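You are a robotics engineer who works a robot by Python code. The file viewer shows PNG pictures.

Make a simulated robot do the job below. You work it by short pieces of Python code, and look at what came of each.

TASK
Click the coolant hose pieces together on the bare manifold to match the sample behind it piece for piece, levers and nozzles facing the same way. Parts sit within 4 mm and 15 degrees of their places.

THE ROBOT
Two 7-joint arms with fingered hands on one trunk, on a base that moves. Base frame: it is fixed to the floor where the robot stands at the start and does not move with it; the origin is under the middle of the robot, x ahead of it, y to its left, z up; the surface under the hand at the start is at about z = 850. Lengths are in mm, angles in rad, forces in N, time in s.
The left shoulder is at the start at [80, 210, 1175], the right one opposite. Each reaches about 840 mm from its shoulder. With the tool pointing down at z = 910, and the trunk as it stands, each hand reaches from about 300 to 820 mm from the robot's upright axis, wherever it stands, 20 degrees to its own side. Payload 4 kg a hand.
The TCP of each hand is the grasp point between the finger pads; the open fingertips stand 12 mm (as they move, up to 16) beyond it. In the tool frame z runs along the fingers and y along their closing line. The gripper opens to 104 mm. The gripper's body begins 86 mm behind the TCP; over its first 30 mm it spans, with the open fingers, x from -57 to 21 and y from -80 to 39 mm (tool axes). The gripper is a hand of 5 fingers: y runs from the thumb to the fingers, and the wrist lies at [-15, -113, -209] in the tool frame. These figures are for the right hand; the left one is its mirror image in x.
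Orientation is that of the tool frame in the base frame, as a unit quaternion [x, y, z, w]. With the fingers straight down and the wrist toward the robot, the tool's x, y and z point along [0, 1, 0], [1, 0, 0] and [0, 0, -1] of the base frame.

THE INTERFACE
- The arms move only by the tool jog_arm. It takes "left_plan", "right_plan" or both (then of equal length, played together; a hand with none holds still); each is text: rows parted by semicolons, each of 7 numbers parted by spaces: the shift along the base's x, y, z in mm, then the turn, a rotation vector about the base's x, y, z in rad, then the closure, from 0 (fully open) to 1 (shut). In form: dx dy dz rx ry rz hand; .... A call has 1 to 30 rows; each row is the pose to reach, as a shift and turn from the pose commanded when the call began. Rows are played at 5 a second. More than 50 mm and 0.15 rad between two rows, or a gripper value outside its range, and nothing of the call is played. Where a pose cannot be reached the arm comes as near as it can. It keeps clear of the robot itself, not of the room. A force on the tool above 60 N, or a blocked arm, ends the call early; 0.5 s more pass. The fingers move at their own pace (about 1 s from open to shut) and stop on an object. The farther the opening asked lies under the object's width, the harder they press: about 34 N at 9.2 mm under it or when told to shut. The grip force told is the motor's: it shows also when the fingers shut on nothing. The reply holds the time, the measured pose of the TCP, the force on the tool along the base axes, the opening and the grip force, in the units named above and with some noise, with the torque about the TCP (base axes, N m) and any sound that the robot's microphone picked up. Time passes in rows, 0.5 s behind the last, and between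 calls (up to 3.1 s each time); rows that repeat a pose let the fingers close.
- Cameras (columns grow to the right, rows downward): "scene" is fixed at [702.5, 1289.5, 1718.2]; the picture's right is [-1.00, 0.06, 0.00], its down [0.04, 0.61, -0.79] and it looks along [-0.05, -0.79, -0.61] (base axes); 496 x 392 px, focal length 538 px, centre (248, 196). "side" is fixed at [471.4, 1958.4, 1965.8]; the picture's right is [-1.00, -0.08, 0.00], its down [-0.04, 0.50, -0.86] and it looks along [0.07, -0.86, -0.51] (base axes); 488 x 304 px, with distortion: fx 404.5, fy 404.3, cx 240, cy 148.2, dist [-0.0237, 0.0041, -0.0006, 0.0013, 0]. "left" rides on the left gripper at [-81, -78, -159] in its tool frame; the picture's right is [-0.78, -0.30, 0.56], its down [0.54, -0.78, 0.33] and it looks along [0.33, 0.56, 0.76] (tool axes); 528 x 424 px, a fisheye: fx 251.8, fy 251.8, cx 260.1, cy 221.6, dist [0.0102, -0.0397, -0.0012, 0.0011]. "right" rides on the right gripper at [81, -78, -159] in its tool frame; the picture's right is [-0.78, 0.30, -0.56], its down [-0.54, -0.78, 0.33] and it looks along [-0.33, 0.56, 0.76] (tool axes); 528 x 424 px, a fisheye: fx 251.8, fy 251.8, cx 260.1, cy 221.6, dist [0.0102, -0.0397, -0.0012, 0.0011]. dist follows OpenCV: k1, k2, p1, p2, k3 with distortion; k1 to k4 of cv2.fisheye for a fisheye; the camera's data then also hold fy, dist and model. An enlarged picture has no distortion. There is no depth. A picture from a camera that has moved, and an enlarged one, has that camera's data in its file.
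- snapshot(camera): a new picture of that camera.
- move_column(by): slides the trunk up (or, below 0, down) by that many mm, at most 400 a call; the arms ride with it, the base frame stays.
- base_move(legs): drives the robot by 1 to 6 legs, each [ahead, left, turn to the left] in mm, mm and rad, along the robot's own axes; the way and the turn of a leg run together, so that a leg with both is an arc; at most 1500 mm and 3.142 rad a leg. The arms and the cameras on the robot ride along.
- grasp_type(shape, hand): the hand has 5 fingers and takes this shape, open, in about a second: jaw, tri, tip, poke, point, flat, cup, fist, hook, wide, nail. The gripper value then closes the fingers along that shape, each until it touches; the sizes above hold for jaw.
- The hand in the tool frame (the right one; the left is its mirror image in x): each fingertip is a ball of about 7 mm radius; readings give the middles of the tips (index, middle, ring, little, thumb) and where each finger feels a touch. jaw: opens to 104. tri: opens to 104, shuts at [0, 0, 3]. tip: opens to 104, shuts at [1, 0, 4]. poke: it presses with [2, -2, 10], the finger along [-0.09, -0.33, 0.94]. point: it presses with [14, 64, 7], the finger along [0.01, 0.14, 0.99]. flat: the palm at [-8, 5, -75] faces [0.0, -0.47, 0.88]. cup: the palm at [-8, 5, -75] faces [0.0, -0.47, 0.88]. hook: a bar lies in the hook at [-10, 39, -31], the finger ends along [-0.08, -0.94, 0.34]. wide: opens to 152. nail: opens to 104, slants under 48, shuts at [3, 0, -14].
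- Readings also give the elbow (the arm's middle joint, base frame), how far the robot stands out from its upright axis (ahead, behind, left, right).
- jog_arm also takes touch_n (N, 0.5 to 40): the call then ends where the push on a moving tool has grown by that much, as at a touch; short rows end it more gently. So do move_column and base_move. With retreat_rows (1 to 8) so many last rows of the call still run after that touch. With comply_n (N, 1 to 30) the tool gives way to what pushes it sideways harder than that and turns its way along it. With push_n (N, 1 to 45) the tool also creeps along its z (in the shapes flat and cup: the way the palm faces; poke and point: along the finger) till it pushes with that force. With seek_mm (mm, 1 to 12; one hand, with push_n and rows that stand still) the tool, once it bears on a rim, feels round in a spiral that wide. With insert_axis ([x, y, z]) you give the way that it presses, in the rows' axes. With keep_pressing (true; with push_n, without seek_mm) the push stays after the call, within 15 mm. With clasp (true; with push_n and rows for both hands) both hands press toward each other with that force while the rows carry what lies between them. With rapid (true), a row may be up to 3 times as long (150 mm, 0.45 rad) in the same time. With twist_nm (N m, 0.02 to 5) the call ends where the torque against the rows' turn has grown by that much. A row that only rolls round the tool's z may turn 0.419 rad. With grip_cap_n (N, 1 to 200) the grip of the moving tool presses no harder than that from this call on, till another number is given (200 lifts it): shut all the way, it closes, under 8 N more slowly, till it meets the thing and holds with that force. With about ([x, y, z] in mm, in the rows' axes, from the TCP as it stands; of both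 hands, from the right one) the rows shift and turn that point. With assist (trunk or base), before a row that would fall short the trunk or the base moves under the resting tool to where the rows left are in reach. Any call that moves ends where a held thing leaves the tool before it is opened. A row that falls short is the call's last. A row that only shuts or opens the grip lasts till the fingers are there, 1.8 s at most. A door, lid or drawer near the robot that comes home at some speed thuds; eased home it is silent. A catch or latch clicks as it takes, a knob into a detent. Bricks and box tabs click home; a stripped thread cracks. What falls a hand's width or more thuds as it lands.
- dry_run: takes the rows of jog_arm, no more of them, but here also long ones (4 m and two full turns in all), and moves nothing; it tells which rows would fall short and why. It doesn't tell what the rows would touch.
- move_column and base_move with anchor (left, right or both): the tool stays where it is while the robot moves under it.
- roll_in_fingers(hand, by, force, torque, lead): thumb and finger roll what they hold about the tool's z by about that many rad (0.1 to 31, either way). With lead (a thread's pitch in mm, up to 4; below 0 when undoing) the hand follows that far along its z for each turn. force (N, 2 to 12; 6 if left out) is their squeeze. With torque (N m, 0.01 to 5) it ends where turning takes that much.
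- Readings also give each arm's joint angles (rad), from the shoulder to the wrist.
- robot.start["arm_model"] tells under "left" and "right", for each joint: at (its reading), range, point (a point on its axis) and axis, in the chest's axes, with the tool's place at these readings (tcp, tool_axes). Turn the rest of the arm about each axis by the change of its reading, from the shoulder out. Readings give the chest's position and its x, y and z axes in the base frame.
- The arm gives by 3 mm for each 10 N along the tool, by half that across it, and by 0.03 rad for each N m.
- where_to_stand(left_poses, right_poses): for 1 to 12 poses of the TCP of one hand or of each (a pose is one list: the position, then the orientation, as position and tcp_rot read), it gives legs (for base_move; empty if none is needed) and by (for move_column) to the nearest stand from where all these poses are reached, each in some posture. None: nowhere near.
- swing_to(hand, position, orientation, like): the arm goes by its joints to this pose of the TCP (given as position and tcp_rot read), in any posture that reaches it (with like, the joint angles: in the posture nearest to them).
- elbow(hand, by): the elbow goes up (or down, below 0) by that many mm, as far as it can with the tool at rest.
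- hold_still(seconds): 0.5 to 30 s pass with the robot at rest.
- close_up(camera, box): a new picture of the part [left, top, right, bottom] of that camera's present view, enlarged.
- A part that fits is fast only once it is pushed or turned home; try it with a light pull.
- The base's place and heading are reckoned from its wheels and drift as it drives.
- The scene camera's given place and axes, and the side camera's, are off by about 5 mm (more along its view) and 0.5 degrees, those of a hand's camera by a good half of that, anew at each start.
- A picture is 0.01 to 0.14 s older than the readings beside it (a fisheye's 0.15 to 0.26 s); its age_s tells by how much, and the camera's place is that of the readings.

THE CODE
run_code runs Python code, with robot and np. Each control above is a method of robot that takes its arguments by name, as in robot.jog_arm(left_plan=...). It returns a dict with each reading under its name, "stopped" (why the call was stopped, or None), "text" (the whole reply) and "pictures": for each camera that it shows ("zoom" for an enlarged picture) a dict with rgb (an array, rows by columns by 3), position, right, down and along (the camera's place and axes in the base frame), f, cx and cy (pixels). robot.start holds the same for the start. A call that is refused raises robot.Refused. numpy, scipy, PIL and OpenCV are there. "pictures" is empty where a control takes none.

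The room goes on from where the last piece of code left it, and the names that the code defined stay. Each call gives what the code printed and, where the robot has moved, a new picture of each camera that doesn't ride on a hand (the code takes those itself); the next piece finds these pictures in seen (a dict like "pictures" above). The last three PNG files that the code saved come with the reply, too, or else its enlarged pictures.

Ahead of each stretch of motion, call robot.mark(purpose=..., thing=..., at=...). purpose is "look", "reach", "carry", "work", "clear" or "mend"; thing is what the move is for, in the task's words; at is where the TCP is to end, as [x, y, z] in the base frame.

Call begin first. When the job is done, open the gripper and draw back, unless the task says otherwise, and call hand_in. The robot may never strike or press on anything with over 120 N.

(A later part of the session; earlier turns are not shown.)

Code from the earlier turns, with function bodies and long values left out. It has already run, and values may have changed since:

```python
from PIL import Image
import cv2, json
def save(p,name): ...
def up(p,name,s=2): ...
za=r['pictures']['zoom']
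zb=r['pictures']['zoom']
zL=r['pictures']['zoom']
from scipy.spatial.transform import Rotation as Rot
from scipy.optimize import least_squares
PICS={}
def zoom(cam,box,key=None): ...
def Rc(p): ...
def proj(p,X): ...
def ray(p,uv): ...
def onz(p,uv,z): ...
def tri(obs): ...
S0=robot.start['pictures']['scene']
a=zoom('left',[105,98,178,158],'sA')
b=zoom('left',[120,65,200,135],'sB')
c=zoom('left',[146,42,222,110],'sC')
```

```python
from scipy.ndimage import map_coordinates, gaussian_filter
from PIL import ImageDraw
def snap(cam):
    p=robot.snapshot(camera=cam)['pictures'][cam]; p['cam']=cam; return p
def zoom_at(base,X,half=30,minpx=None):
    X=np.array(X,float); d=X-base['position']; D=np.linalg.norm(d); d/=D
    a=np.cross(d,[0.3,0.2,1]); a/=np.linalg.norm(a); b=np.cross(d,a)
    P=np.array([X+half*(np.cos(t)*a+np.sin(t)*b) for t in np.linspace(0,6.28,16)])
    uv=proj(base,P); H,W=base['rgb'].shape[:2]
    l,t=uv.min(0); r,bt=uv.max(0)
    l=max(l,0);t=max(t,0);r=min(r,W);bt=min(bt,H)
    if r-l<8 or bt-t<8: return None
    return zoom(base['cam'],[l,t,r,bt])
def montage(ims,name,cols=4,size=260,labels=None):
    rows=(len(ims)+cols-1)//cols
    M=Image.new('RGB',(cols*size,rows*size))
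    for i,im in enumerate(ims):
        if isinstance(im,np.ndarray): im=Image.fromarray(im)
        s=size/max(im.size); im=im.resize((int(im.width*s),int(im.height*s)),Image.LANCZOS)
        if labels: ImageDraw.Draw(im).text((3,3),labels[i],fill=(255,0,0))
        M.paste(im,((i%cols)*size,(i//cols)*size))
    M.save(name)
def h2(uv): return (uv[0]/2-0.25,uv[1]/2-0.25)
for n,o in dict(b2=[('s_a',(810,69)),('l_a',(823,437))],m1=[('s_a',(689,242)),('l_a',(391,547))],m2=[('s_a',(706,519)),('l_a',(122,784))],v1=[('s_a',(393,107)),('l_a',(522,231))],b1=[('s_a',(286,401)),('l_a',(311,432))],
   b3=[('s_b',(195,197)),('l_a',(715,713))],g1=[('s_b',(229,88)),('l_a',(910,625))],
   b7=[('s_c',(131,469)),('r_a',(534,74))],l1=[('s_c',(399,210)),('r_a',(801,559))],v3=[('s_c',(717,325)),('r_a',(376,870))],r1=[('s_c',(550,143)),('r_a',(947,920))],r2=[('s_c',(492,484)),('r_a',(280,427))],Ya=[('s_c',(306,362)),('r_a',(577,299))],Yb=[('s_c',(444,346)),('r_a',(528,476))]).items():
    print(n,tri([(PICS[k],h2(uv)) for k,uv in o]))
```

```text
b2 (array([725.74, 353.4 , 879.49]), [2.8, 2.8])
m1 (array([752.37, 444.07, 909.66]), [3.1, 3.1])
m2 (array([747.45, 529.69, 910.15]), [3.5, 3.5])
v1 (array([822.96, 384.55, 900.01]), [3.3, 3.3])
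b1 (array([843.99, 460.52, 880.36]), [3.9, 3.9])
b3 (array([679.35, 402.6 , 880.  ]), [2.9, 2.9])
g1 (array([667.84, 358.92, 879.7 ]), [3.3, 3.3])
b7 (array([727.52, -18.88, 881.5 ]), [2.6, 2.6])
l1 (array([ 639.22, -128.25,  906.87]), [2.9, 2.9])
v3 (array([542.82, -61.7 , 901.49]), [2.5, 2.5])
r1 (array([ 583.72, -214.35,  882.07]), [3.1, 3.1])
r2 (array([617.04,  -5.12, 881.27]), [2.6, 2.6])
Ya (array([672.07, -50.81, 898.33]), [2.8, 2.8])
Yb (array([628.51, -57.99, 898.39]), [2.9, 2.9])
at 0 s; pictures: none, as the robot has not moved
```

```python
def samp(p,X,img=None):
    uv=proj(p,X); im=p['rgb'].astype(float) if img is None else img
    return np.stack([map_coordinates(im[...,c],[uv[:,1],uv[:,0]],order=1,mode='nearest') for c in range(3)],1)
def rect(p,X,half=25,res=0.2):
    n=int(2*half/res); g=(np.arange(n)-n/2+.5)*res
    gx,gy=np.meshgrid(-g,-g,indexing='ij')   # rows: -x (ahead is up), cols: -y
    P=np.stack([X[0]+gx.ravel(),X[1]+gy.ravel(),np.full(n*n,X[2])],1)
    return samp(p,P).reshape(n,n,3),g
def find_hole(p,X,r=6.0,search=14):
    res=0.2; im,g=rect(p,X,search+r+3,res)
    I=np.log(im.sum(2)+25); I=gaussian_filter(I,1.0)
    gr,gc=np.gradient(I); mag=np.hypot(gr,gc); w=np.minimum(mag,0.06)/(mag+1e-6); gr*=w; gc*=w
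    best=None
    for rr in np.arange(r-0.5,r+0.51,0.25):
        k=int(rr/res)+4; a=np.arange(-k,k+1); A,B=np.meshgrid(a,a,indexing='ij'); D=np.hypot(A,B)+1e-6
        ring=np.exp(-((D-rr/res)/1.0)**2/2); ring/=ring.sum()
        sc=cv2.filter2D(gr,-1,ring*A/D)+cv2.filter2D(gc,-1,ring*B/D)
        m=np.hypot(*np.meshgrid(g,g))>search; sc[m]=-9
        i,j=np.unravel_index(sc.argmax(),sc.shape)
        if best is None or sc[i,j]>best[0]:
            def sub(a,b,c): 
                d=a-2*b+c
                return 0 if d>=0 or min(a,c)<-1 else 0.5*(a-c)/d
            best=(sc[i,j],g[i]+res*sub(*sc[i-1:i+2,j]),g[j]+res*sub(*sc[i,j-1:j+2]),rr)
    Xh=np.array([X[0]-best[1],X[1]-best[2],X[2]])
    return Xh,best[0],best[3]
def circ(X,r,n=60):
    t=np.linspace(0,2*np.pi,n); return np.stack([X[0]+r*np.cos(t),X[1]+r*np.sin(t),np.full(n,X[2])],1)
def overlay(p,curves,s=1,col=(0,255,0)):
    im=Image.fromarray(p['rgb']); 
    if s!=1: im=im.resize((int(im.width*s),int(im.height*s)),Image.LANCZOS)
    d=ImageDraw.Draw(im)
    for c in curves:
        uv=(proj(p,c)+.5)*s-.5
        if len(uv)==1: d.ellipse([uv[0,0]-2,uv[0,1]-2,uv[0,0]+2,uv[0,1]+2],outline=col)
        else: d.line([tuple(x) for x in uv],fill=col)
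    return im
P0=dict(m1=(752,444,910),m2=(747.5,529.5,910),m3=(743,614,910),b1=(844,460,880),b2=(725.7,353.4,880),b3=(679,402.6,880),b4=(604,470,880),b5=(610,536,880),b6=(491,338,880),b7=(727.5,-19,880),b8=(514,90,880),
 g1=(668,359,880),g2=(666,565,880),g3=(705,-268,880),l1=(639,-128,906),l2=(932,-98,906),v1=(823,384.5,900),v2=(521,40,900),v3=(543,-62,900),Ya=(672,-51,898),Yb=(628.5,-58,898),r1=(584,-214,882),r2=(617,-5,881))
HR={k:6.0 for k in P0}; HR.update(Ya=4,Yb=4,r1=2,r2=2)
BASE0=dict(scene=snap('scene'),side=snap('side'),left=snap('left'),right=snap('right'))
OBS0={}
def inview(base,X,m=8):
    uv=proj(base,X)[0]; H,W=base['rgb'].shape[:2]; d=np.array(X)-base['position']; d/=np.linalg.norm(d)
    return m<uv[0]<W-m and m<uv[1]<H-m and d@base['along']>np.cos(1.05)
for cam in ['scene','side']:
    ims=[];lab=[]
    for k,X in P0.items():
        p=zoom_at(BASE0[cam],X,32); Xh,sc,rr=find_hole(p,np.array(X,float),HR[k],search=22 if cam=='side' else 15)
        OBS0[cam,k]=(p,proj(p,Xh)[0],sc); ims.append(overlay(p,[circ(Xh,rr)])); lab.append(f'{k} {sc:.3f} {rr}')
    montage(ims,f'z_{cam}.png',cols=6,size=200,labels=lab)
ims=[];lab=[]
for cam in ['left','right']:
    for k,X in P0.items():
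        if not inview(BASE0[cam],X): continue
        p=zoom_at(BASE0[cam],X,28); Xh,sc,rr=find_hole(p,np.array(X,float),HR[k],search=15)
        OBS0[cam,k]=(p,proj(p,Xh)[0],sc); ims.append(overlay(p,[circ(Xh,rr)])); lab.append(f'{cam[0]} {k} {sc:.3f} {rr}')
montage(ims,f'z_hand.png',cols=7,size=190,labels=lab)
```

```text
at 0 s; pictures: z_scene.png, z_side.png, z_hand.png
```

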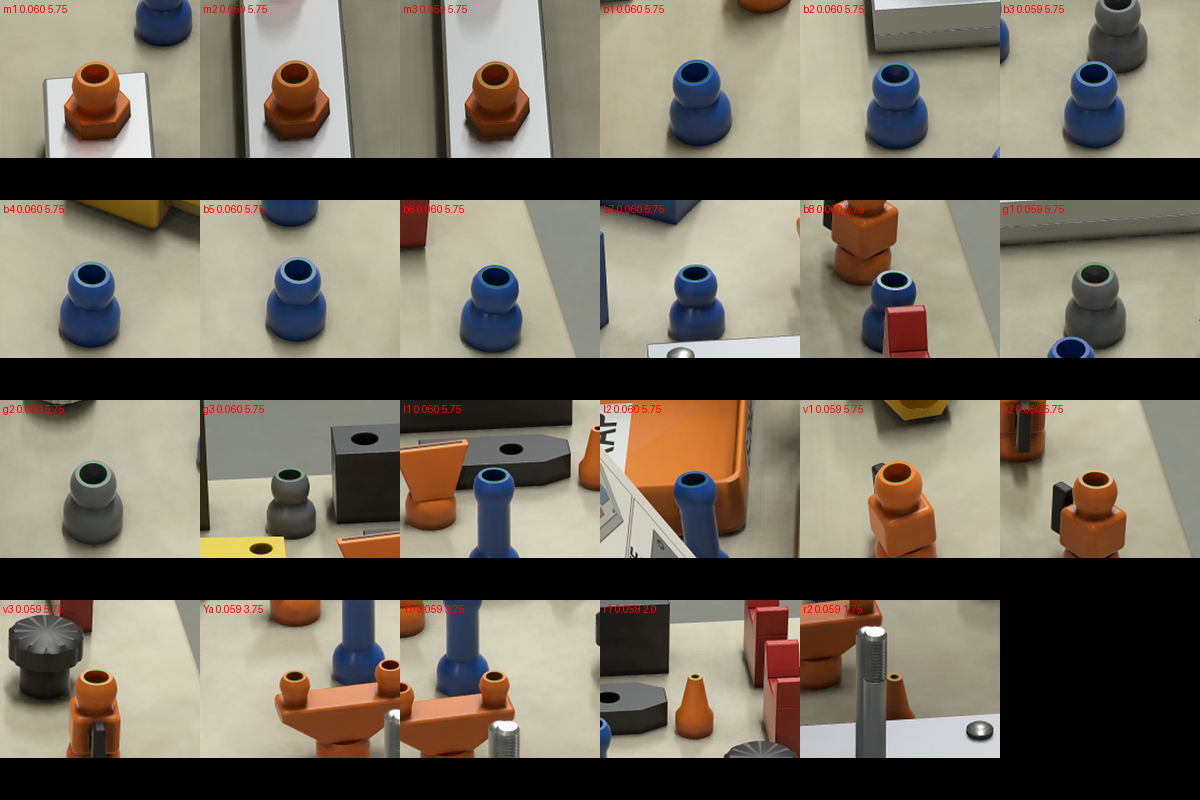

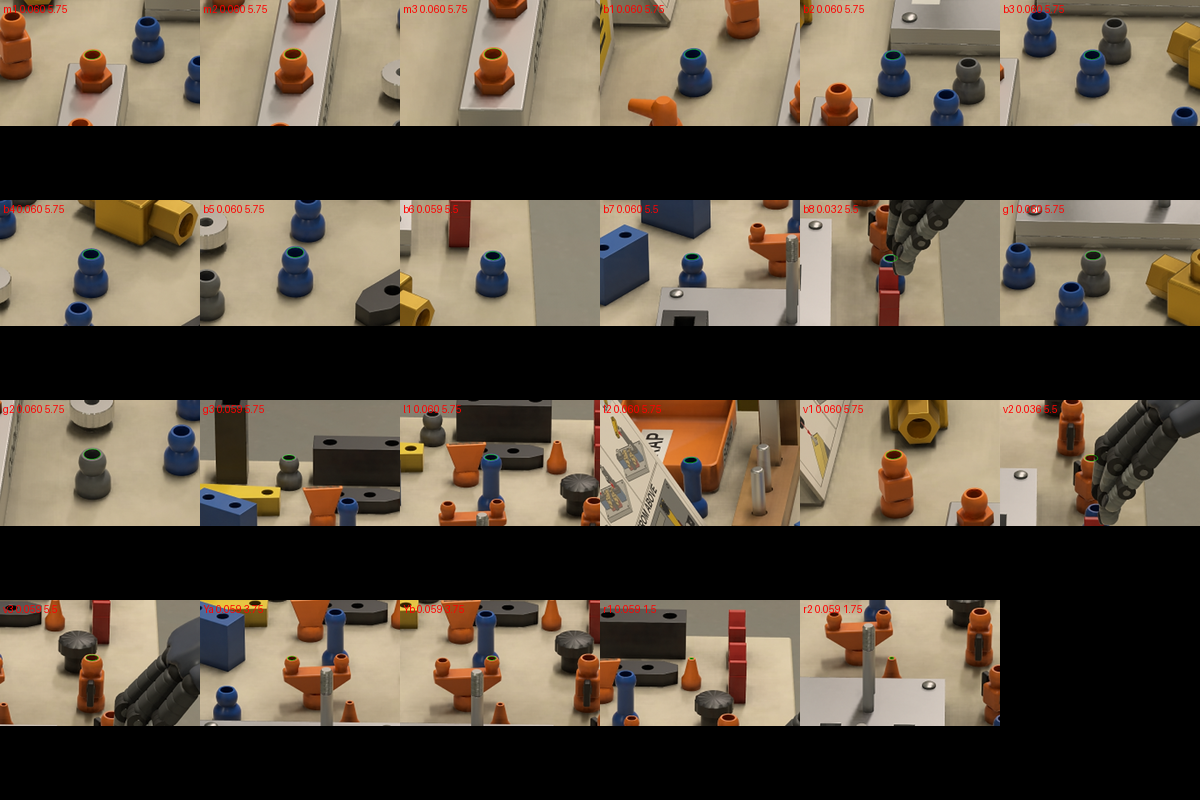

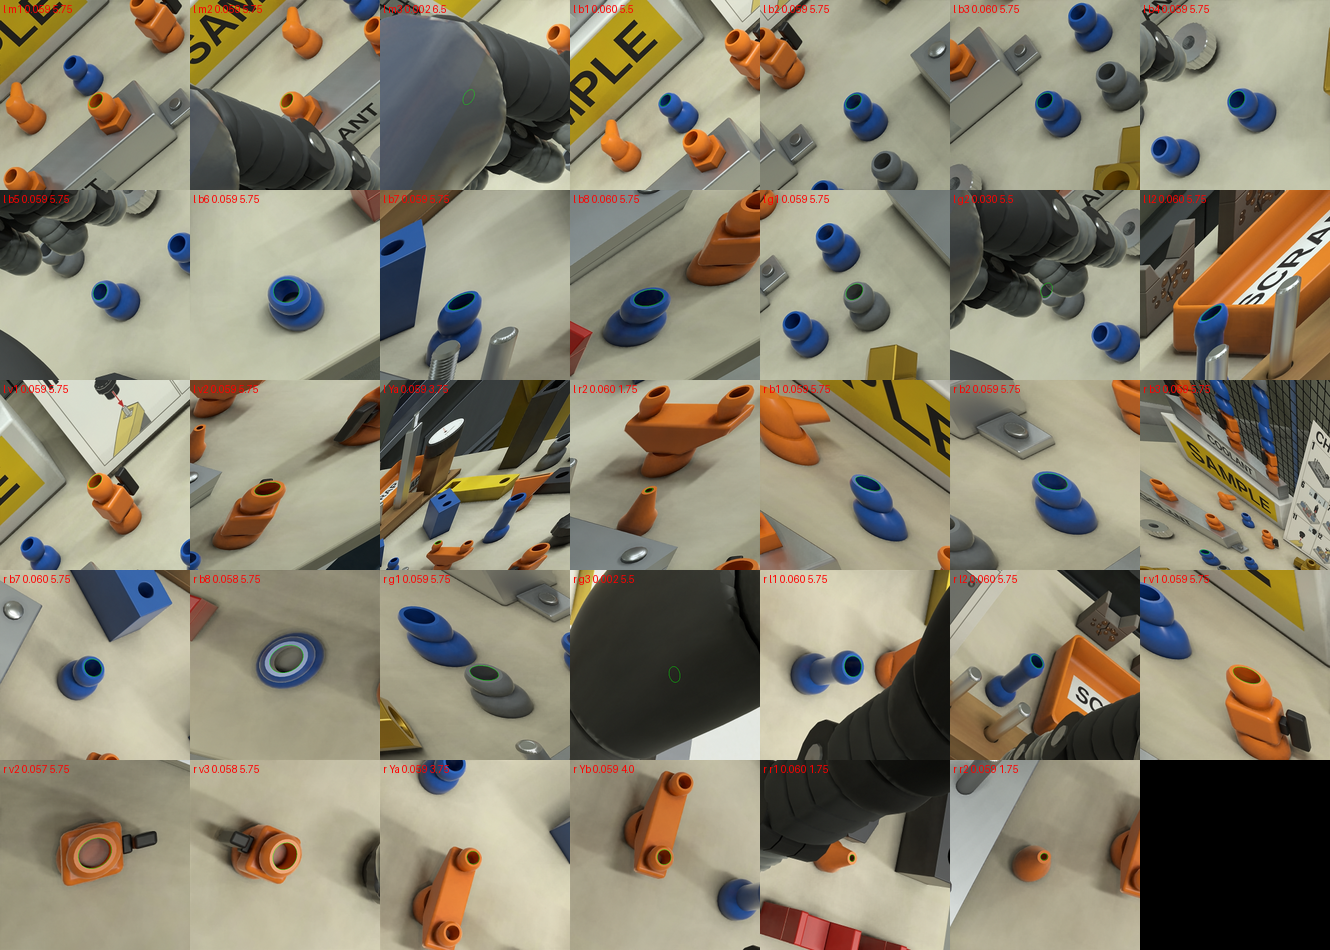

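```python
CAMS=['scene','side','left','right']
CORR={c:np.zeros(6) for c in CAMS}   # in the camera's own axes: shift (mm), turn (rad)
def corr(p,c=None):
    c=CORR[p['cam']] if c is None else c
    R=Rc(p); q=dict(p); q['position']=p['position']+R.T@c[:3]
    R2=Rot.from_rotvec(c[3:]).as_matrix()@R
    q['right'],q['down'],q['along']=R2; q['raw']=p
    return q
ALLOBS=[(p,k,uv) for (cam,k),(p,uv,sc) in OBS0.items() if sc>0.05]
def zgroup(k): return {'b':'s','g':'s'}.get(k[0],k[0])
def BA(obs,P,verbose=True):
    keys=sorted({k for _,k,_ in obs}); gs=sorted({zgroup(k) for k in keys})
    x0=np.concatenate([np.concatenate([CORR[c] for c in CAMS])]+[np.array(P[k][:2],float) for k in keys]+[[np.mean([P[k][2] for k in keys if zgroup(k)==g]) for g in gs]])
    pre=[]
    for p,k,uv in obs:
        R=Rc(p); pre.append((CAMS.index(p['cam']),keys.index(k),gs.index(zgroup(k)),R,p['position'],R@ray(p,uv)))
    ci=np.array([a[0] for a in pre]); ki=np.array([a[1] for a in pre]); gi=np.array([a[2] for a in pre]); RR=np.array([a[3] for a in pre]); PP=np.array([a[4] for a in pre]); DD=np.array([a[5] for a in pre])
    sig=np.array([0.15,0.3,0.2,0.2])[ci]
    def res(x,raw=False):
        C=x[:24].reshape(4,6); XY=x[24:24+2*len(keys)].reshape(-1,2); Z=x[24+2*len(keys):]
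        X=np.c_[XY[ki],Z[gi]]; c=np.einsum('nij,nj->ni',RR,X-PP)-C[ci,:3]; c=Rot.from_rotvec(C[ci,3:]).apply(c)
        e=np.cross(c,DD)
        if raw: return np.linalg.norm(e,axis=1)
        pr=C/np.array([[4,4,7,.007,.007,.007]]*2+[[2,2,3.5,.004,.004,.004]]*2)
        return np.r_[(e/sig[:,None]).ravel(),pr.ravel()]
    s=least_squares(res,x0,x_scale='jac'); x=s.x
    for i,c in enumerate(CAMS): CORR[c]=x[6*i:6*i+6].copy()
    e=res(x,True)
    out={k:np.r_[x[24+2*i:26+2*i],x[24+2*len(keys)+gs.index(zgroup(k))]] for i,k in enumerate(keys)}
    if verbose:
        for c in CAMS: print(c,CORR[c][:3],np.degrees(CORR[c][3:]),'rms',np.sqrt(np.mean(e[ci==CAMS.index(c)]**2)).round(2))
        cov=np.linalg.inv(s.jac.T@s.jac); sd=np.sqrt(np.diag(cov)); print('sd xy',sd[24:26],'z',sd[-1])
    return out
P=BA(ALLOBS,P0)
for k in P: print(k,P[k])
print(np.linalg.norm(P['m1']-P['m2']),np.linalg.norm(P['m3']-P['m2']),np.degrees(np.arctan2(*(P['m3']-P['m1'])[[1,0]])),np.linalg.norm(P['Ya']-P['Yb']))
```

```text
scene [-0.01 -3.86  0.52] [ 0.2  -0.21  0.33] rms 0.03
side [ 0.74 -0.09 -4.12] [ 0.13 -0.22  0.14] rms 0.05
left [ 1.28 -0.11  0.31] [-0.3   0.07 -0.17] rms 0.06
right [-1.03 -1.05 -0.18] [ 0.06 -0.09  0.31] rms 0.05
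sd xy [1.95 1.88] z 2.093978626564653
Ya [669.48 -49.99 897.89]
Yb [626.1  -57.52 897.89]
b1 [841.37 458.9  880.79]
b2 [722.53 353.15 880.79]
b3 [676.13 401.72 880.79]
b4 [601.68 468.17 880.79]
b5 [604.92 532.26 880.79]
b6 [487.36 336.85 880.79]
b7 [724.49 -18.07 880.79]
b8 [511.84  92.19 880.79]
g1 [664.59 358.29 880.79]
g2 [663.53 563.65 880.79]
g3 [ 705.14 -265.32  880.79]
l1 [ 637.14 -127.14  906.37]
l2 [929.37 -89.24 906.37]
m1 [749.28 442.81 910.27]
m2 [744.94 527.71 910.27]
m3 [740.41 612.55 910.27]
r1 [ 581.65 -214.77  880.9 ]
r2 [614.56  -4.58 880.9 ]
v1 [819.59 383.36 900.29]
v2 [518.28  41.2  900.29]
v3 [540.09 -61.69 900.29]
85.01027253531961 84.96667177179954 92.98979168264775 44.02519224389497
at 0 s; pictures: none, as the robot has not moved
```

```python
za['cam']='scene'; zb['cam']='scene'; zL['cam']='left'
n1=tri([(corr(za),h2((402,273))),(corr(PICS['sB']),h2((231,158)))]); n2=tri([(corr(za),h2((373,394))),(corr(PICS['sB']),h2((115,327)))])
print(n1,n2, np.degrees(np.arctan2(*(n2[0]-n1[0])[[1,0]])))
e1=tri([(corr(za),h2((557,127))),(corr(PICS['sC']),h2((201,214)))]); print(e1)
mid=(n1[0]+n2[0])/2; u=(n2[0]-n1[0]); u[2]=0; u/=np.linalg.norm(u); print(mid,u)
def elev(p,X,u,hw,z0,z1,res=0.25,grid=10):
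    a=np.arange(-hw,hw,res); z=np.arange(z1,z0,-res); A,Z=np.meshgrid(a,z)
    Pp=np.stack([X[0]+u[0]*A.ravel(),X[1]+u[1]*A.ravel(),Z.ravel()],1)
    im=Image.fromarray(samp(p,Pp).reshape(len(z),len(a),3).astype(np.uint8)); d=ImageDraw.Draw(im)
    for zz in np.arange(np.ceil(z0/grid)*grid,z1,grid):
        y=(z1-zz)/res; d.line([(0,y),(im.width,y)],fill=(255,255,0) if zz%50 else (255,0,0)); d.text((0,y),str(int(zz)),fill=(255,255,255))
    return im
um=(P['m3']-P['m1'])/170
ims=[elev(corr(PICS[k]),mid+um*o,-um,42,920,1190,res=0.25) for k,o in [('sA',85),('sB',0),('sC',-85)]]
M=Image.new('RGB',(sum(i.width for i in ims),ims[0].height)); 
for i,im in enumerate(ims): M.paste(im,(i*im.width,0))
M.save('z1.png')
```

```text
(array([ 945.92,  515.87, 1177.76]), [0.1, 0.1]) (array([ 943.83,  559.76, 1177.6 ]), [0.1, 0.1]) 92.72551978937697
(array([ 923.19,  451.75, 1172.88]), [0.0, 0.0])
[ 944.87  537.81 1177.68] [-0.05  1.    0.  ]
at 0 s; pictures: z1.png
```

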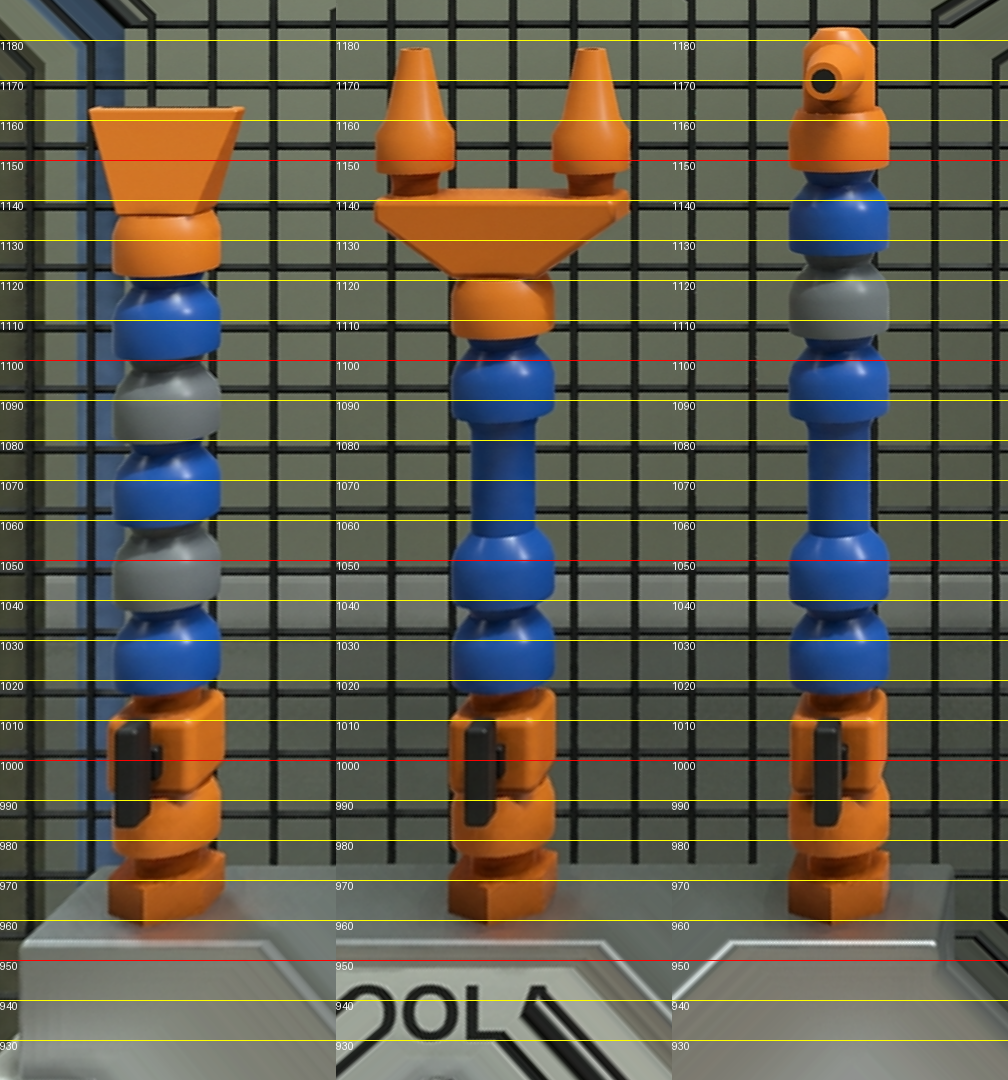

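```python
am=robot.start['arm_model']; print(json.dumps(am,default=lambda o:np.array(o).tolist()))
r=robot.dry_run(left_plan='100 0 -100 0 0 0 0'); print(r['text']); print(r.keys())
up(zoom('side',[100,170,400,304],'d_base'),'z1.png')
up(zoom('scene',[120,20,320,180],'s_far'),'z2.png')
```

```text
{"left": {"at": [1.1027, 1.08926, -0.42708, 1.78617, 0.943, -2.01428, -0.01728], "range": [[-1.8675, 1.8675], [-1.15192, 2.16421], [-2.56563, 2.56563], [0.03491, 2.56563], [-2.86234, 2.86234], [-2.00713, 2.00713], [-3.00197, 3.00197]], "point": [[76.5, 208.4, 70.6], [76.7, 208.5, 0.6], [112.8, 279.8, -40.9], [185.9, 442.2, -153.9], [219.7, 427.4, -63.0], [313.4, 430.4, 118.2], [355.7, 430.4, 62.5]], "axis": [[-0.0028, -0.0013, 1.0], [0.8924, -0.4512, 0.0019], [-0.4012, -0.7915, 0.461], [0.7268, -0.5814, -0.3658], [-0.4589, -0.0147, -0.8884], [0.0132, -0.9999, 0.0097], [-0.6055, -0.0002, 0.7958]], "slides": [false, false, false, false, false, false, false], "tcp": [427.8, 415.4, -90.5], "tool_axes": [[0.0006, 1.0, 0.0007], [1.0, -0.0006, 0.0046], [0.0046, 0.0007, -1.0]]}, "right": {"at": [-0.04311, 1.37008, -0.60877, 1.2884, 0.38781, -1.90311, 0.6435], "range": [[-1.8675, 1.8675], [-1.15192, 2.16421], [-2.56563, 2.56563], [0.03491, 2.56563], [-2.86234, 2.86234], [-2.00713, 2.00713], [-3.00197, 3.00197]], "point": [[76.5, -211.6, 70.0], [76.7, -211.5, 0.0], [164.9, -207.7, -17.6], [367.8, -210.3, -75.0], [388.6, -153.5, 2.2], [471.0, -38.0, 148.7], [513.4, -37.8, 93.0]], "axis": [[0.0028, 0.0013, -1.0], [0.0431, -0.9991, -0.0011], [0.9796, 0.0425, -0.1966], [0.1478, -0.8154, 0.5597], [0.404, 0.5663, 0.7183], [0.4782, -0.8002, 0.3619], [0.6054, 0.0017, -0.7959]], "slides": [false, false, false, false, false, false, false], "tcp": [585.4, -22.5, -60.0], "tool_axes": [[-0.0007, 1.0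, 0.0016], [1.0, 0.0007, 0.0045], [0.0045, 0.0016, -1.0]]}}
every row is in reach
left fingertips at the last pose, as now bent (base frame): [[591.0, 411.0, 979.0], [592.0, 428.0, 978.0], [593.0, 445.0, 982.0], [590.0, 460.0, 1001.0], [474.0, 417.0, 980.0]]
dict_keys(['stopped', 'text', 'every row is in reach', 'left fingertips at the last pose, as now bent (base frame)', 'pictures'])
at 0 s; pictures: scene, side, z1.png, z2.png
```

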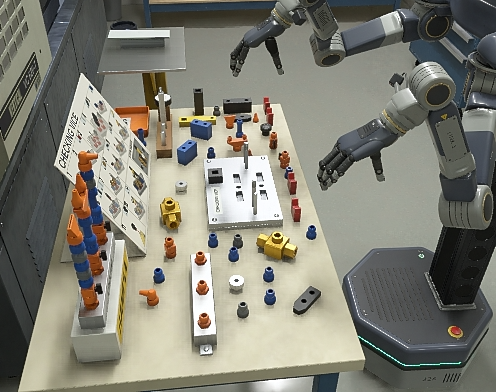

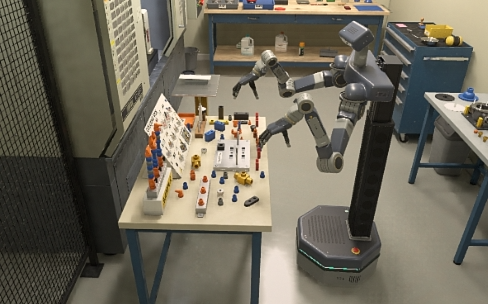

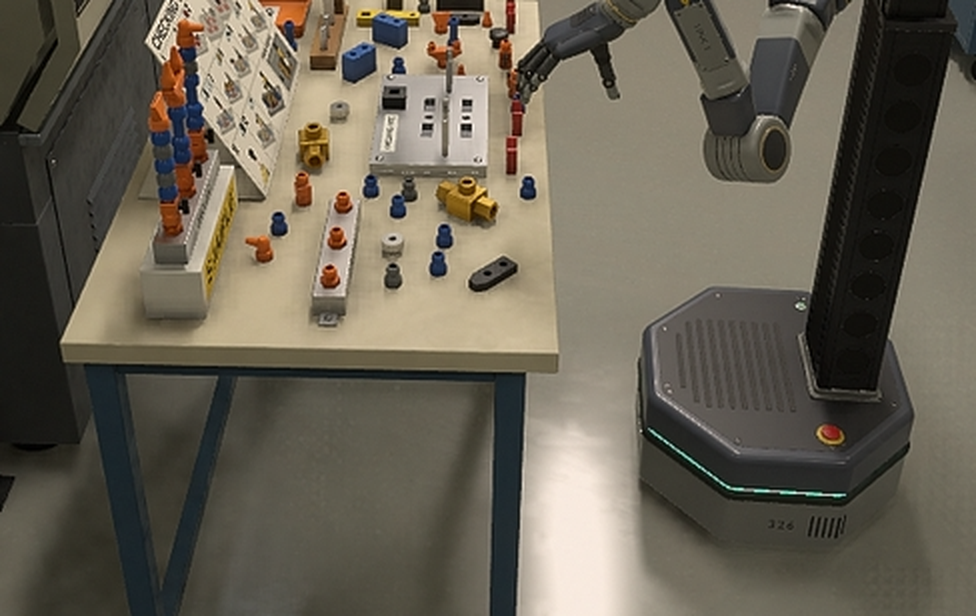

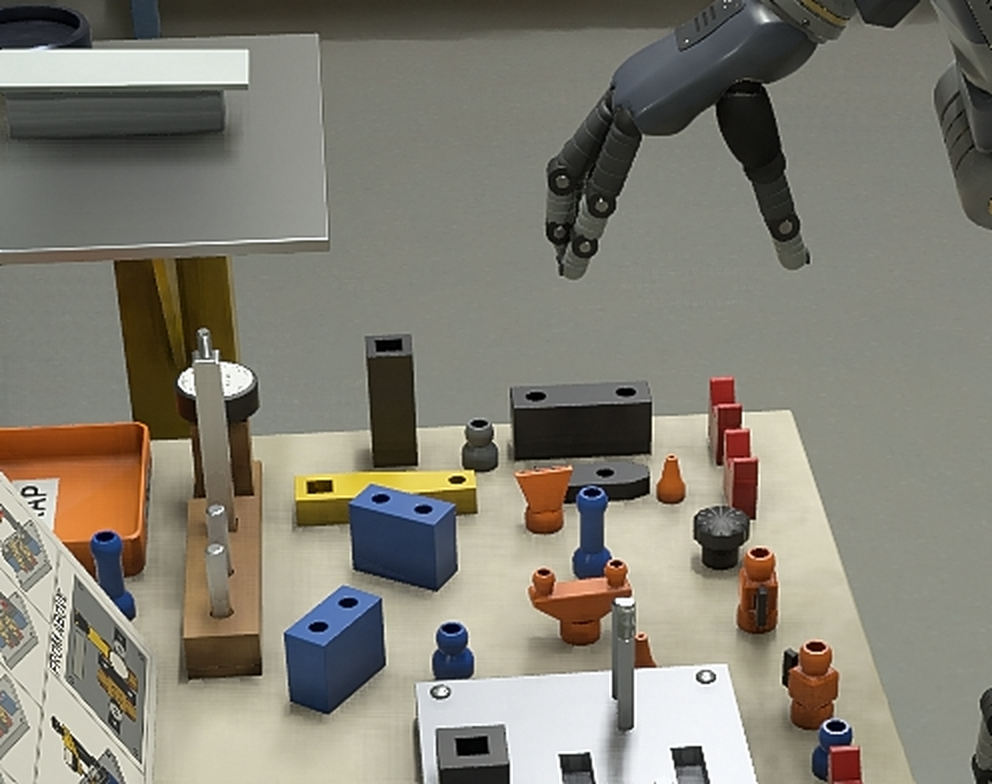

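```python
def ortho(ps,x0,x1,y0,y1,z,res=0.5,grid=50):
    xs=np.arange(x1,x0,-res); ys=np.arange(y1,y0,-res); X,Y=np.meshgrid(xs,ys,indexing='ij')
    Pp=np.stack([X.ravel(),Y.ravel(),np.full(X.size,z)],1); out=np.zeros((X.size,3))
    for p in ps:
        uv=proj(p,Pp); H,W=p['rgb'].shape[:2]; m=(uv[:,0]>1)&(uv[:,0]<W-2)&(uv[:,1]>1)&(uv[:,1]<H-2)&((Pp-p['position'])@p['along']>0)
        s=samp(p,Pp[m]); ok=s.sum(1)>3; idx=np.where(m)[0][ok]; out[idx]=s[ok]
    im=Image.fromarray(out.reshape(len(xs),len(ys),3).astype(np.uint8)); d=ImageDraw.Draw(im)
    for x in np.arange(np.ceil(x0/grid)*grid,x1,grid): d.line([(0,(x1-x)/res),(im.width,(x1-x)/res)],fill=(255,255,255)); d.text((2,(x1-x)/res),str(int(x)),fill=(255,0,0))
    for y in np.arange(np.ceil(y0/grid)*grid,y1,grid): d.line([((y1-y)/res,0),((y1-y)/res,im.height)],fill=(255,255,255)); d.text(((y1-y)/res+2,2),str(int(y)),fill=(255,0,0))
    return im
tilesS=[corr(zoom('scene',[x,y,x+110,y+87])) for x in (60,160,260) for y in (90,165,240,305)]
tilesR=[corr(BASE0['right'])]+[corr(zoom('right',[x,y,x+120,y+120])) for x in (20,110,200) for y in (110,200,290)]
tilesL=[corr(BASE0['left'])]+[corr(zoom('left',[x,y,x+120,y+120])) for x in (170,260,350) for y in (30,120,200)]
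ortho(tilesS,420,1060,-380,760,850,res=0.8).save('z1.png')
ortho(tilesR,420,1060,-380,330,850,res=0.6).save('z2.png')
ortho(tilesL,420,1000,150,760,850,res=0.6).save('z3.png')
```

```text
at 0 s; pictures: z1.png, z2.png, z3.png
```

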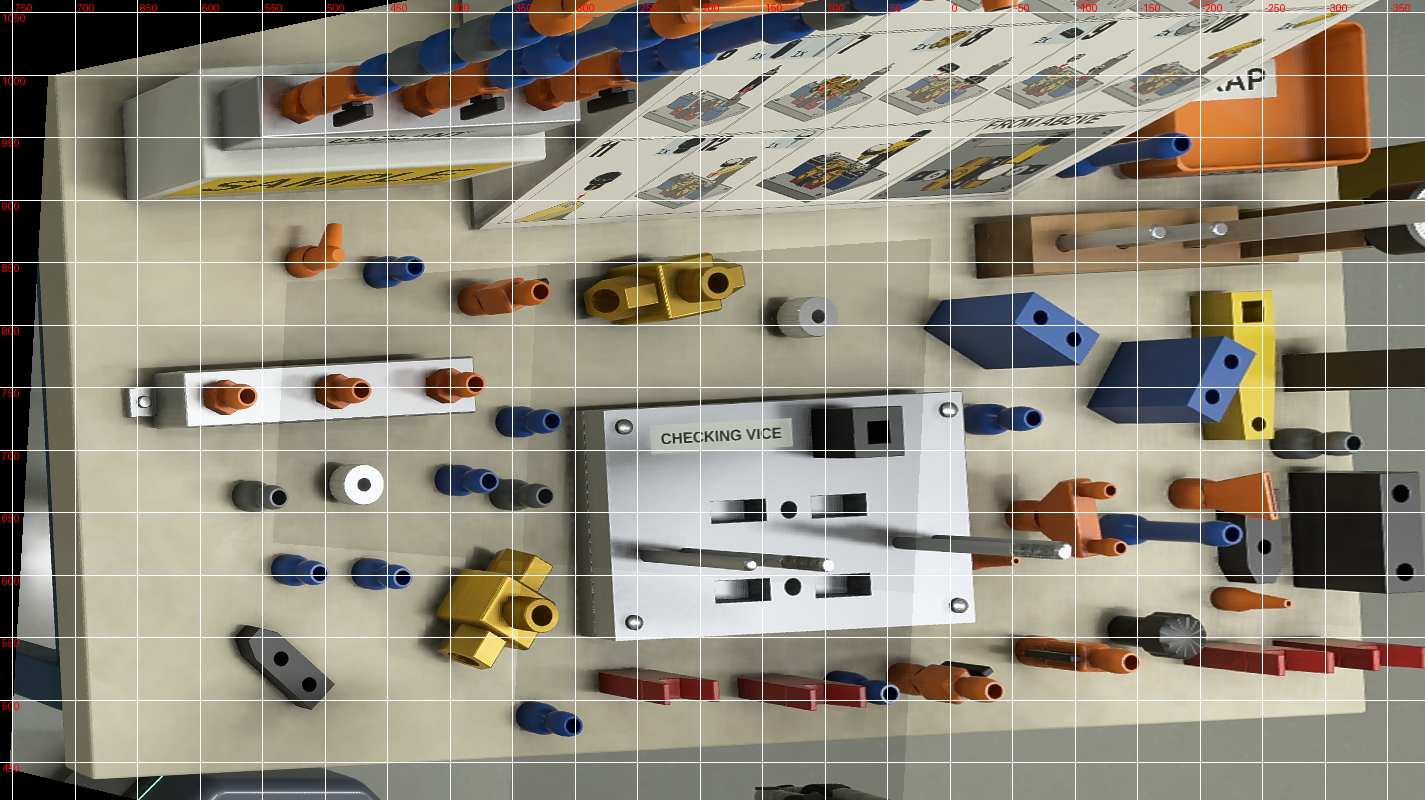

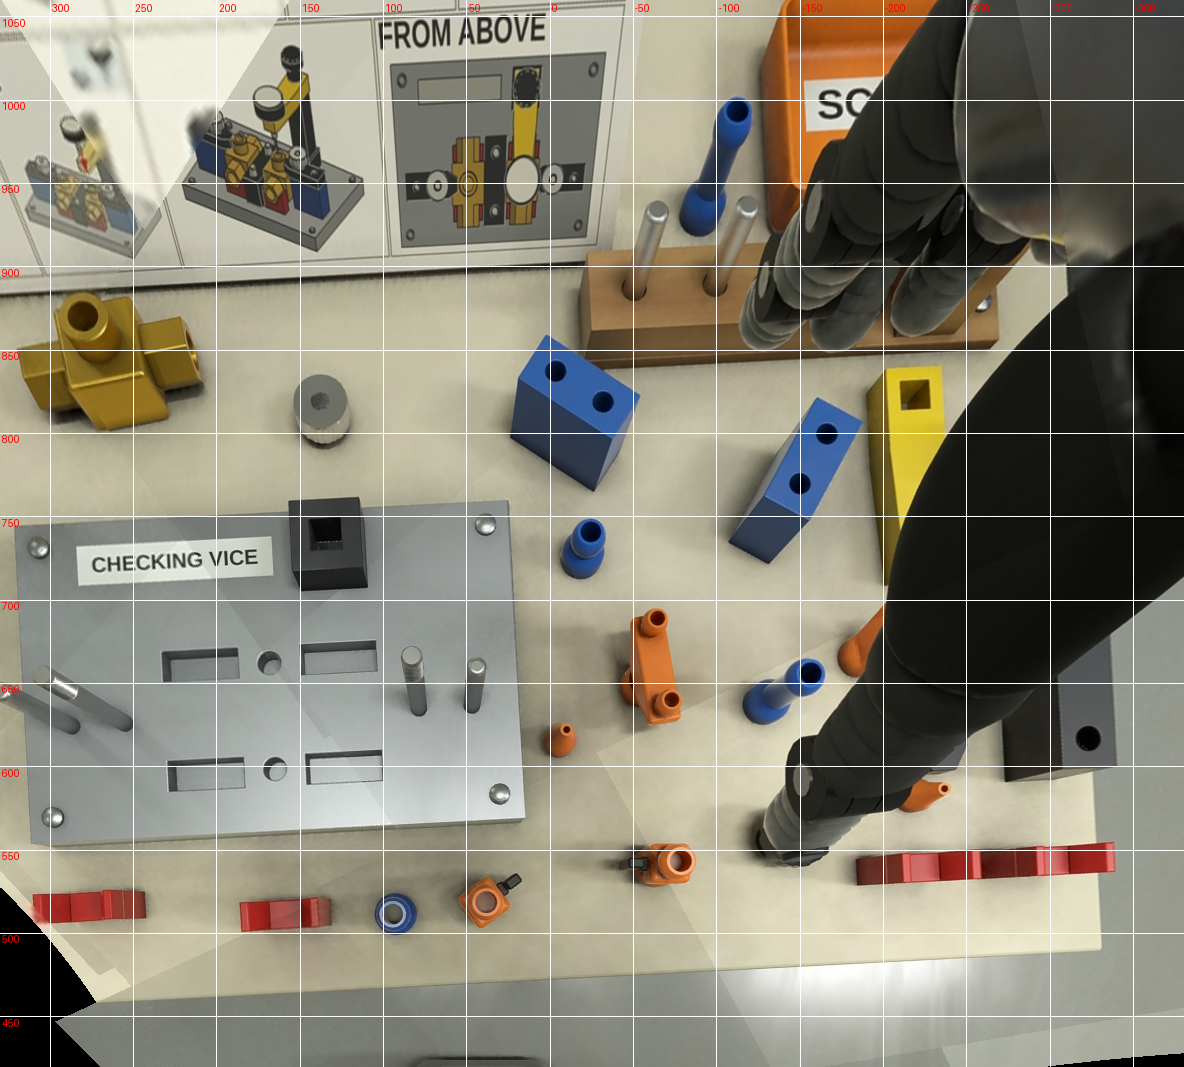

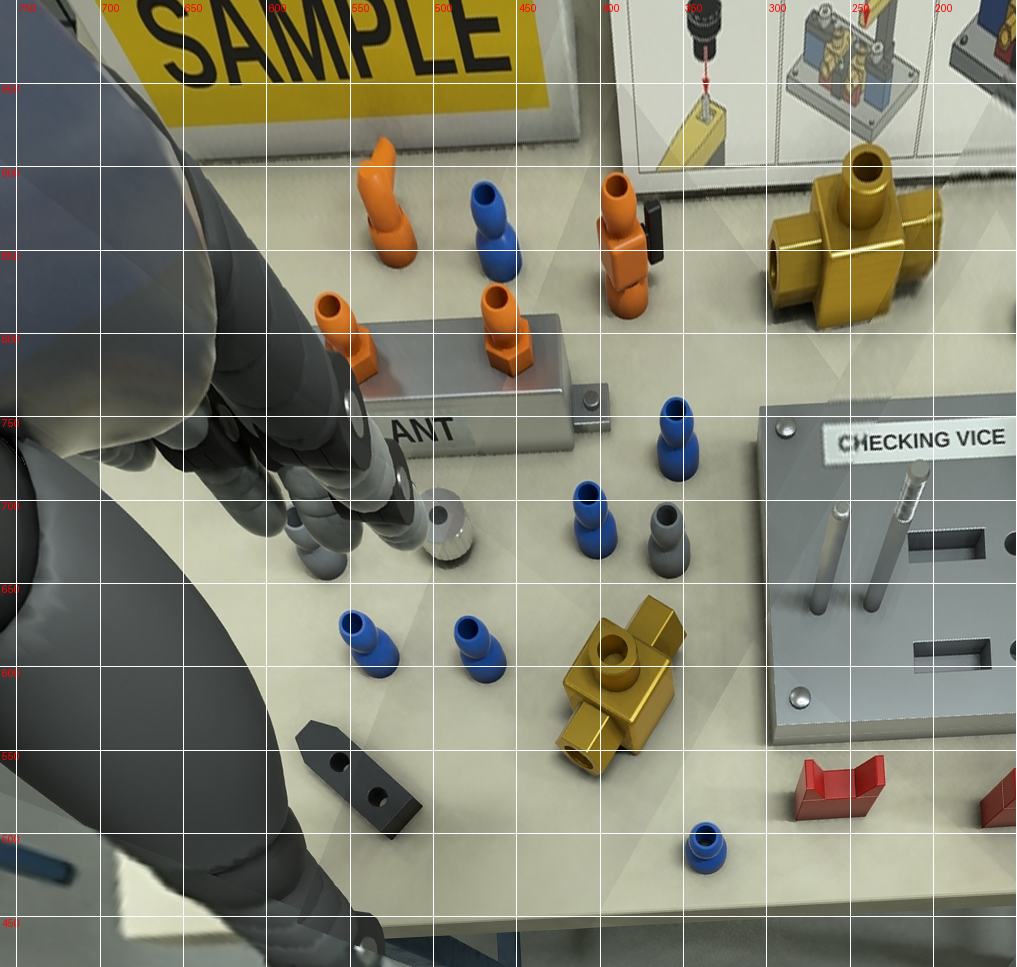

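```python
cS=corr(BASE0['scene'])['position']; cR=corr(BASE0['right'])['position']; cL=corr(BASE0['left'])['position']
def oS(c,r): return cS,np.array([1060-.8*r,760-.8*c,850])
def oR(c,r): return cR,np.array([1060-.6*r,330-.6*c,850])
def oL(c,r): return cL,np.array([1000-.6*r,760-.6*c,850])
def tri2(*rs):
    A=np.zeros((3,3)); b=np.zeros(3)
    for o,q in rs:
        d=(q-o)/np.linalg.norm(q-o); M=np.eye(3)-np.outer(d,d); A+=M; b+=M@o
    return np.linalg.solve(A,b)
F=dict(pin1=(oS(1158,232),oR(657,211)),pin2=(oS(1219,229),oR(747,207)),bb1a=(oS(1040,317),oR(555,371)),bb1b=(oS(1073,339),oR(602,401)),bb2a=(oS(1231,361),oR(826,433)),bb2b=(oS(1212,397),oR(800,483)),
studR=(oS(1064,551),oR(412,657)),studL1=(oS(750,565),oL(841,511)),studL2=(oS(828,565),oL(919,467)),sq=(oS(878,432),oR(325,532)),br1=(oS(718,282),oL(866,166)),br2=(oS(541,616),oL(611,648)),wn=(oS(364,484),oL(438,514)),gn=(oS(818,316),oR(320,400)),
cl1=(oS(281,659),oL(339,762)),cl2=(oS(309,685),oL(377,797)),bar=(oS(1405,572),oR(1088,738)),yel=(oS(1252,311),oR(914,394)),scr=(oS(634,622),oL(799,697)),scr2=(oS(958,605),oR(499,793)),wood=(oS(1031,886-640),oR(590,328)),tabcorner=(oS(1364,712),oR(1101,948)),tabc2=(oS(95,778),oL(122,936)),mancorner=(oS(474,411),oL(560,390)),red=(oS(718,683),oL(884,758)))
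for k,v in F.items(): print(k,tri2(*v))
up(zoom('left',[350,0,480,110],'l_far'),'z1.png')
up(zoom('side',[170,60,250,150],'d_far'),'z2.png')
def fk(side,q):
    a=am[side]; R=np.eye(3); t=np.zeros(3); pts=[];axs=[]
    for i in range(7):
        w=np.array(a['axis'][i]); w=w/np.linalg.norm(w); p=np.array(a['point'][i])
        pts.append(R@p+t); axs.append(R@w)
        Ri=Rot.from_rotvec(w*(q[i]-a['at'][i])).as_matrix(); t=R@(p-Ri@p)+t; R=R@Ri
    return R@np.array(a['tcp'])+t, R@np.array(a['tool_axes']).T, np.array(pts), np.array(axs)
for s in ['left','right']:
    _,R,pts,axs=fk(s,np.zeros(7)); print(s,_,R,pts,axs)
```

```text
pin1 [859.59 -42.05 924.39]
pin2 [861.74 -86.62 924.33]
bb1a [800.35   4.37 898.72]
bb1b [783.91 -20.4  899.02]
bb2a [ 767.15 -139.3   899.07]
bb2b [ 740.21 -125.24  899.18]
studR [628.52  77.3  956.07]
studL1 [617.45 273.84 937.86]
studL2 [619.61 244.12 957.29]
sq [714.02 126.56 899.07]
br1 [826.15 253.51 903.39]
br2 [575.76 385.84 903.55]
wn [673.5  488.55 871.02]
gn [804.67 134.19 871.09]
cl1 [535.68 548.14 864.97]
cl2 [515.34 526.19 865.1 ]
bar [ 607.1  -284.86  891.68]
yel [ 808.46 -204.66  870.89]
scr [566.58 284.4  876.5 ]
scr2 [579.82  32.54 876.23]
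wood [853.79 -22.77 871.32]
tabcorner [ 490.93 -329.64  850.92]
tabc2 [438.08 685.22 851.74]
mancorner [730.05 416.37 884.17]
red [523.38 242.09 894.78]
left [  43.64  194.56 -834.95] [[-0.   0.8 -0.6]
 [ 1.   0.   0. ]
 [ 0.  -0.6 -0.8]] [[  76.5   208.4    70.6 ]
 [  76.71  208.49    0.6 ]
 [  76.97  208.64  -89.45]
 [  57.53  208.88 -299.47]
 [  77.79  209.09 -395.46]
 [  78.29  209.36 -599.47]
 [  78.42  209.43 -669.41]] [[-0. -0.  1.]
 [-0. -1. -0.]
 [-0. -0.  1.]
 [ 0. -1. -0.]
 [-0. -0.  1.]
 [ 0. -1. -0.]
 [-0. -0.  1.]]
right [  43.82 -195.33 -835.39] [[ 0.   0.8 -0.6]
 [ 1.   0.   0. ]
 [ 0.  -0.6 -0.8]] [[  76.5  -211.6    70.  ]
 [  76.7  -211.5     0.  ]
 [  77.05 -211.41  -90.02]
 [  57.62 -211.11 -300.  ]
 [  77.83 -210.95 -395.97]
 [  78.4  -210.68 -599.91]
 [  78.67 -210.54 -669.91]] [[ 0.  0. -1.]
 [ 0. -1. -0.]
 [ 0.  0. -1.]
 [-0. -1. -0.]
 [ 0.  0. -1.]
 [-0. -1. -0.]
 [ 0.  0. -1.]]
at 0 s; pictures: z1.png, z2.png
```

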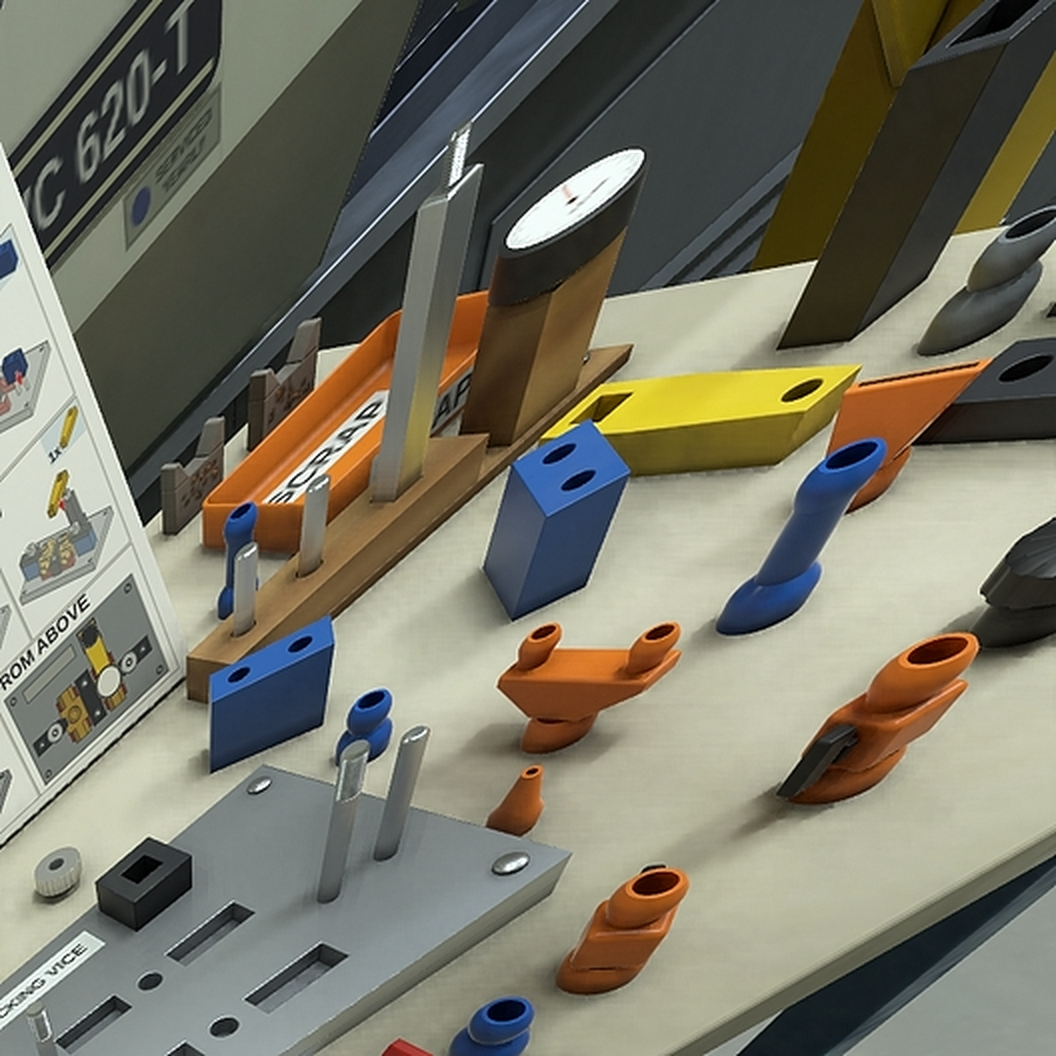

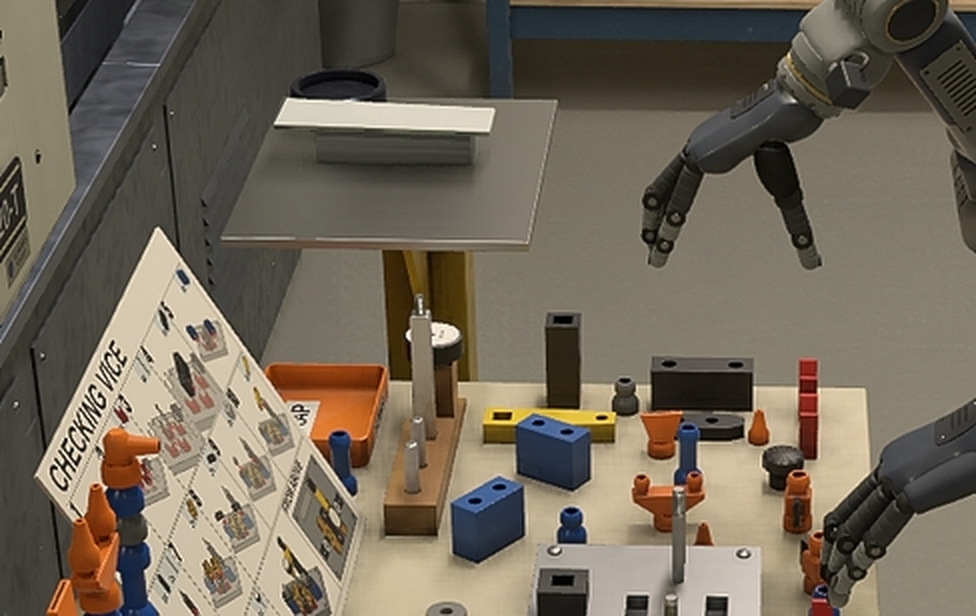

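```python
def T(*o): 
    X,e=tri([(corr(PICS[k]),h2(uv)) for k,uv in o]); return X,e
PICS['za']=za; PICS['zb']=zb
print('post',T(('l_far',(461,124)),('s_far',(205,332))))
print('dial',T(('l_far',(572,200)),('s_far',(217,379))))
print('tube',T(('l_far',(1003,15)),('s_far',(388,345))))
print('studR2',T(('l_far',(417,733)),('r_a',(161,183))))
fa=T(('l_far',(850,387)),('s_c',(252,171))); fb=T(('l_far',(988,361)),('s_c',(361,161))); print('flat',fa,fb,np.degrees(np.arctan2(*(fa[0]-fb[0])[[1,0]])))
et=T(('l_a',(122,570)),('s_a',(224,602))); print('eltop',et)
print('poster TL',T(('sC',(600,122)),('za',(214,201))))
print('poster BL',onz(corr(PICS['zb']),h2((938,200)),853))
print('poster TR',tri([(corr(BASE0['right']),h2((655,140))),(corr(PICS['d_far']),h2((158,228)))]))
print('side table',T(('s_far',(328,243)),('d_far',(528,243))),T(('s_far',(318,35)),('d_far',(557,100))))
# lever directions: top views
ims=[];lab=[]
for k,cam,z in [('v1','left',881),('v1','right',881),('v1','scene',881),('v2','right',881),('v3','right',881),('v2','scene',881),('v3','scene',881)]:
    p=corr(zoom_at(BASE0[cam],P[k]-[0,0,20],40)); im,g=rect(p,[P[k][0],P[k][1],z+4],35,0.2); im=Image.fromarray(im.astype(np.uint8)); d=ImageDraw.Draw(im); d.ellipse([173,173,177,177],fill=(0,255,0)); ims.append(im); lab.append(k+cam)
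for cam in ['scene','left','right']:
    X=et[0]-[0,0,10]; p=corr(zoom_at(BASE0[cam],X,40)); im,g=rect(p,X,35,0.2); im=Image.fromarray(im.astype(np.uint8)); d=ImageDraw.Draw(im); d.ellipse([173,173,177,177],fill=(0,255,0)); ims.append(im); lab.append('el'+cam)
montage(ims,'z1.png',cols=4,size=350,labels=lab)
```

```text
post (array([ 864.04, -140.64, 1013.67]), [0.4, 0.4])
dial (array([ 868.13, -215.95,  943.22]), [0.2, 0.2])
tube (array([ 762.75, -278.74,  932.32]), [0.4, 0.4])
studR2 (array([629.78,  47.96, 938.48]), [0.4, 0.4])
flat (array([ 683.39, -180.16,  891.65]), [0.6, 0.6]) (array([ 647.12, -186.75,  891.65]), [0.2, 0.2]) 10.305925688035385
eltop (array([848.26, 523.19, 883.72]), [2.1, 2.1])
poster TL (array([1026.86,  393.02, 1115.37]), [0.3, 0.3])
poster BL [875.84 383.58 853.  ]
poster TR (array([1048.57,  -25.11, 1115.6 ]), [0.2, 0.2])
side table (array([ 800.02, -335.62,  979.63]), [1.2, 1.2]) (array([ 820.04, -715.84,  975.99]), [0.3, 0.3])
at 0 s; pictures: z1.png
```

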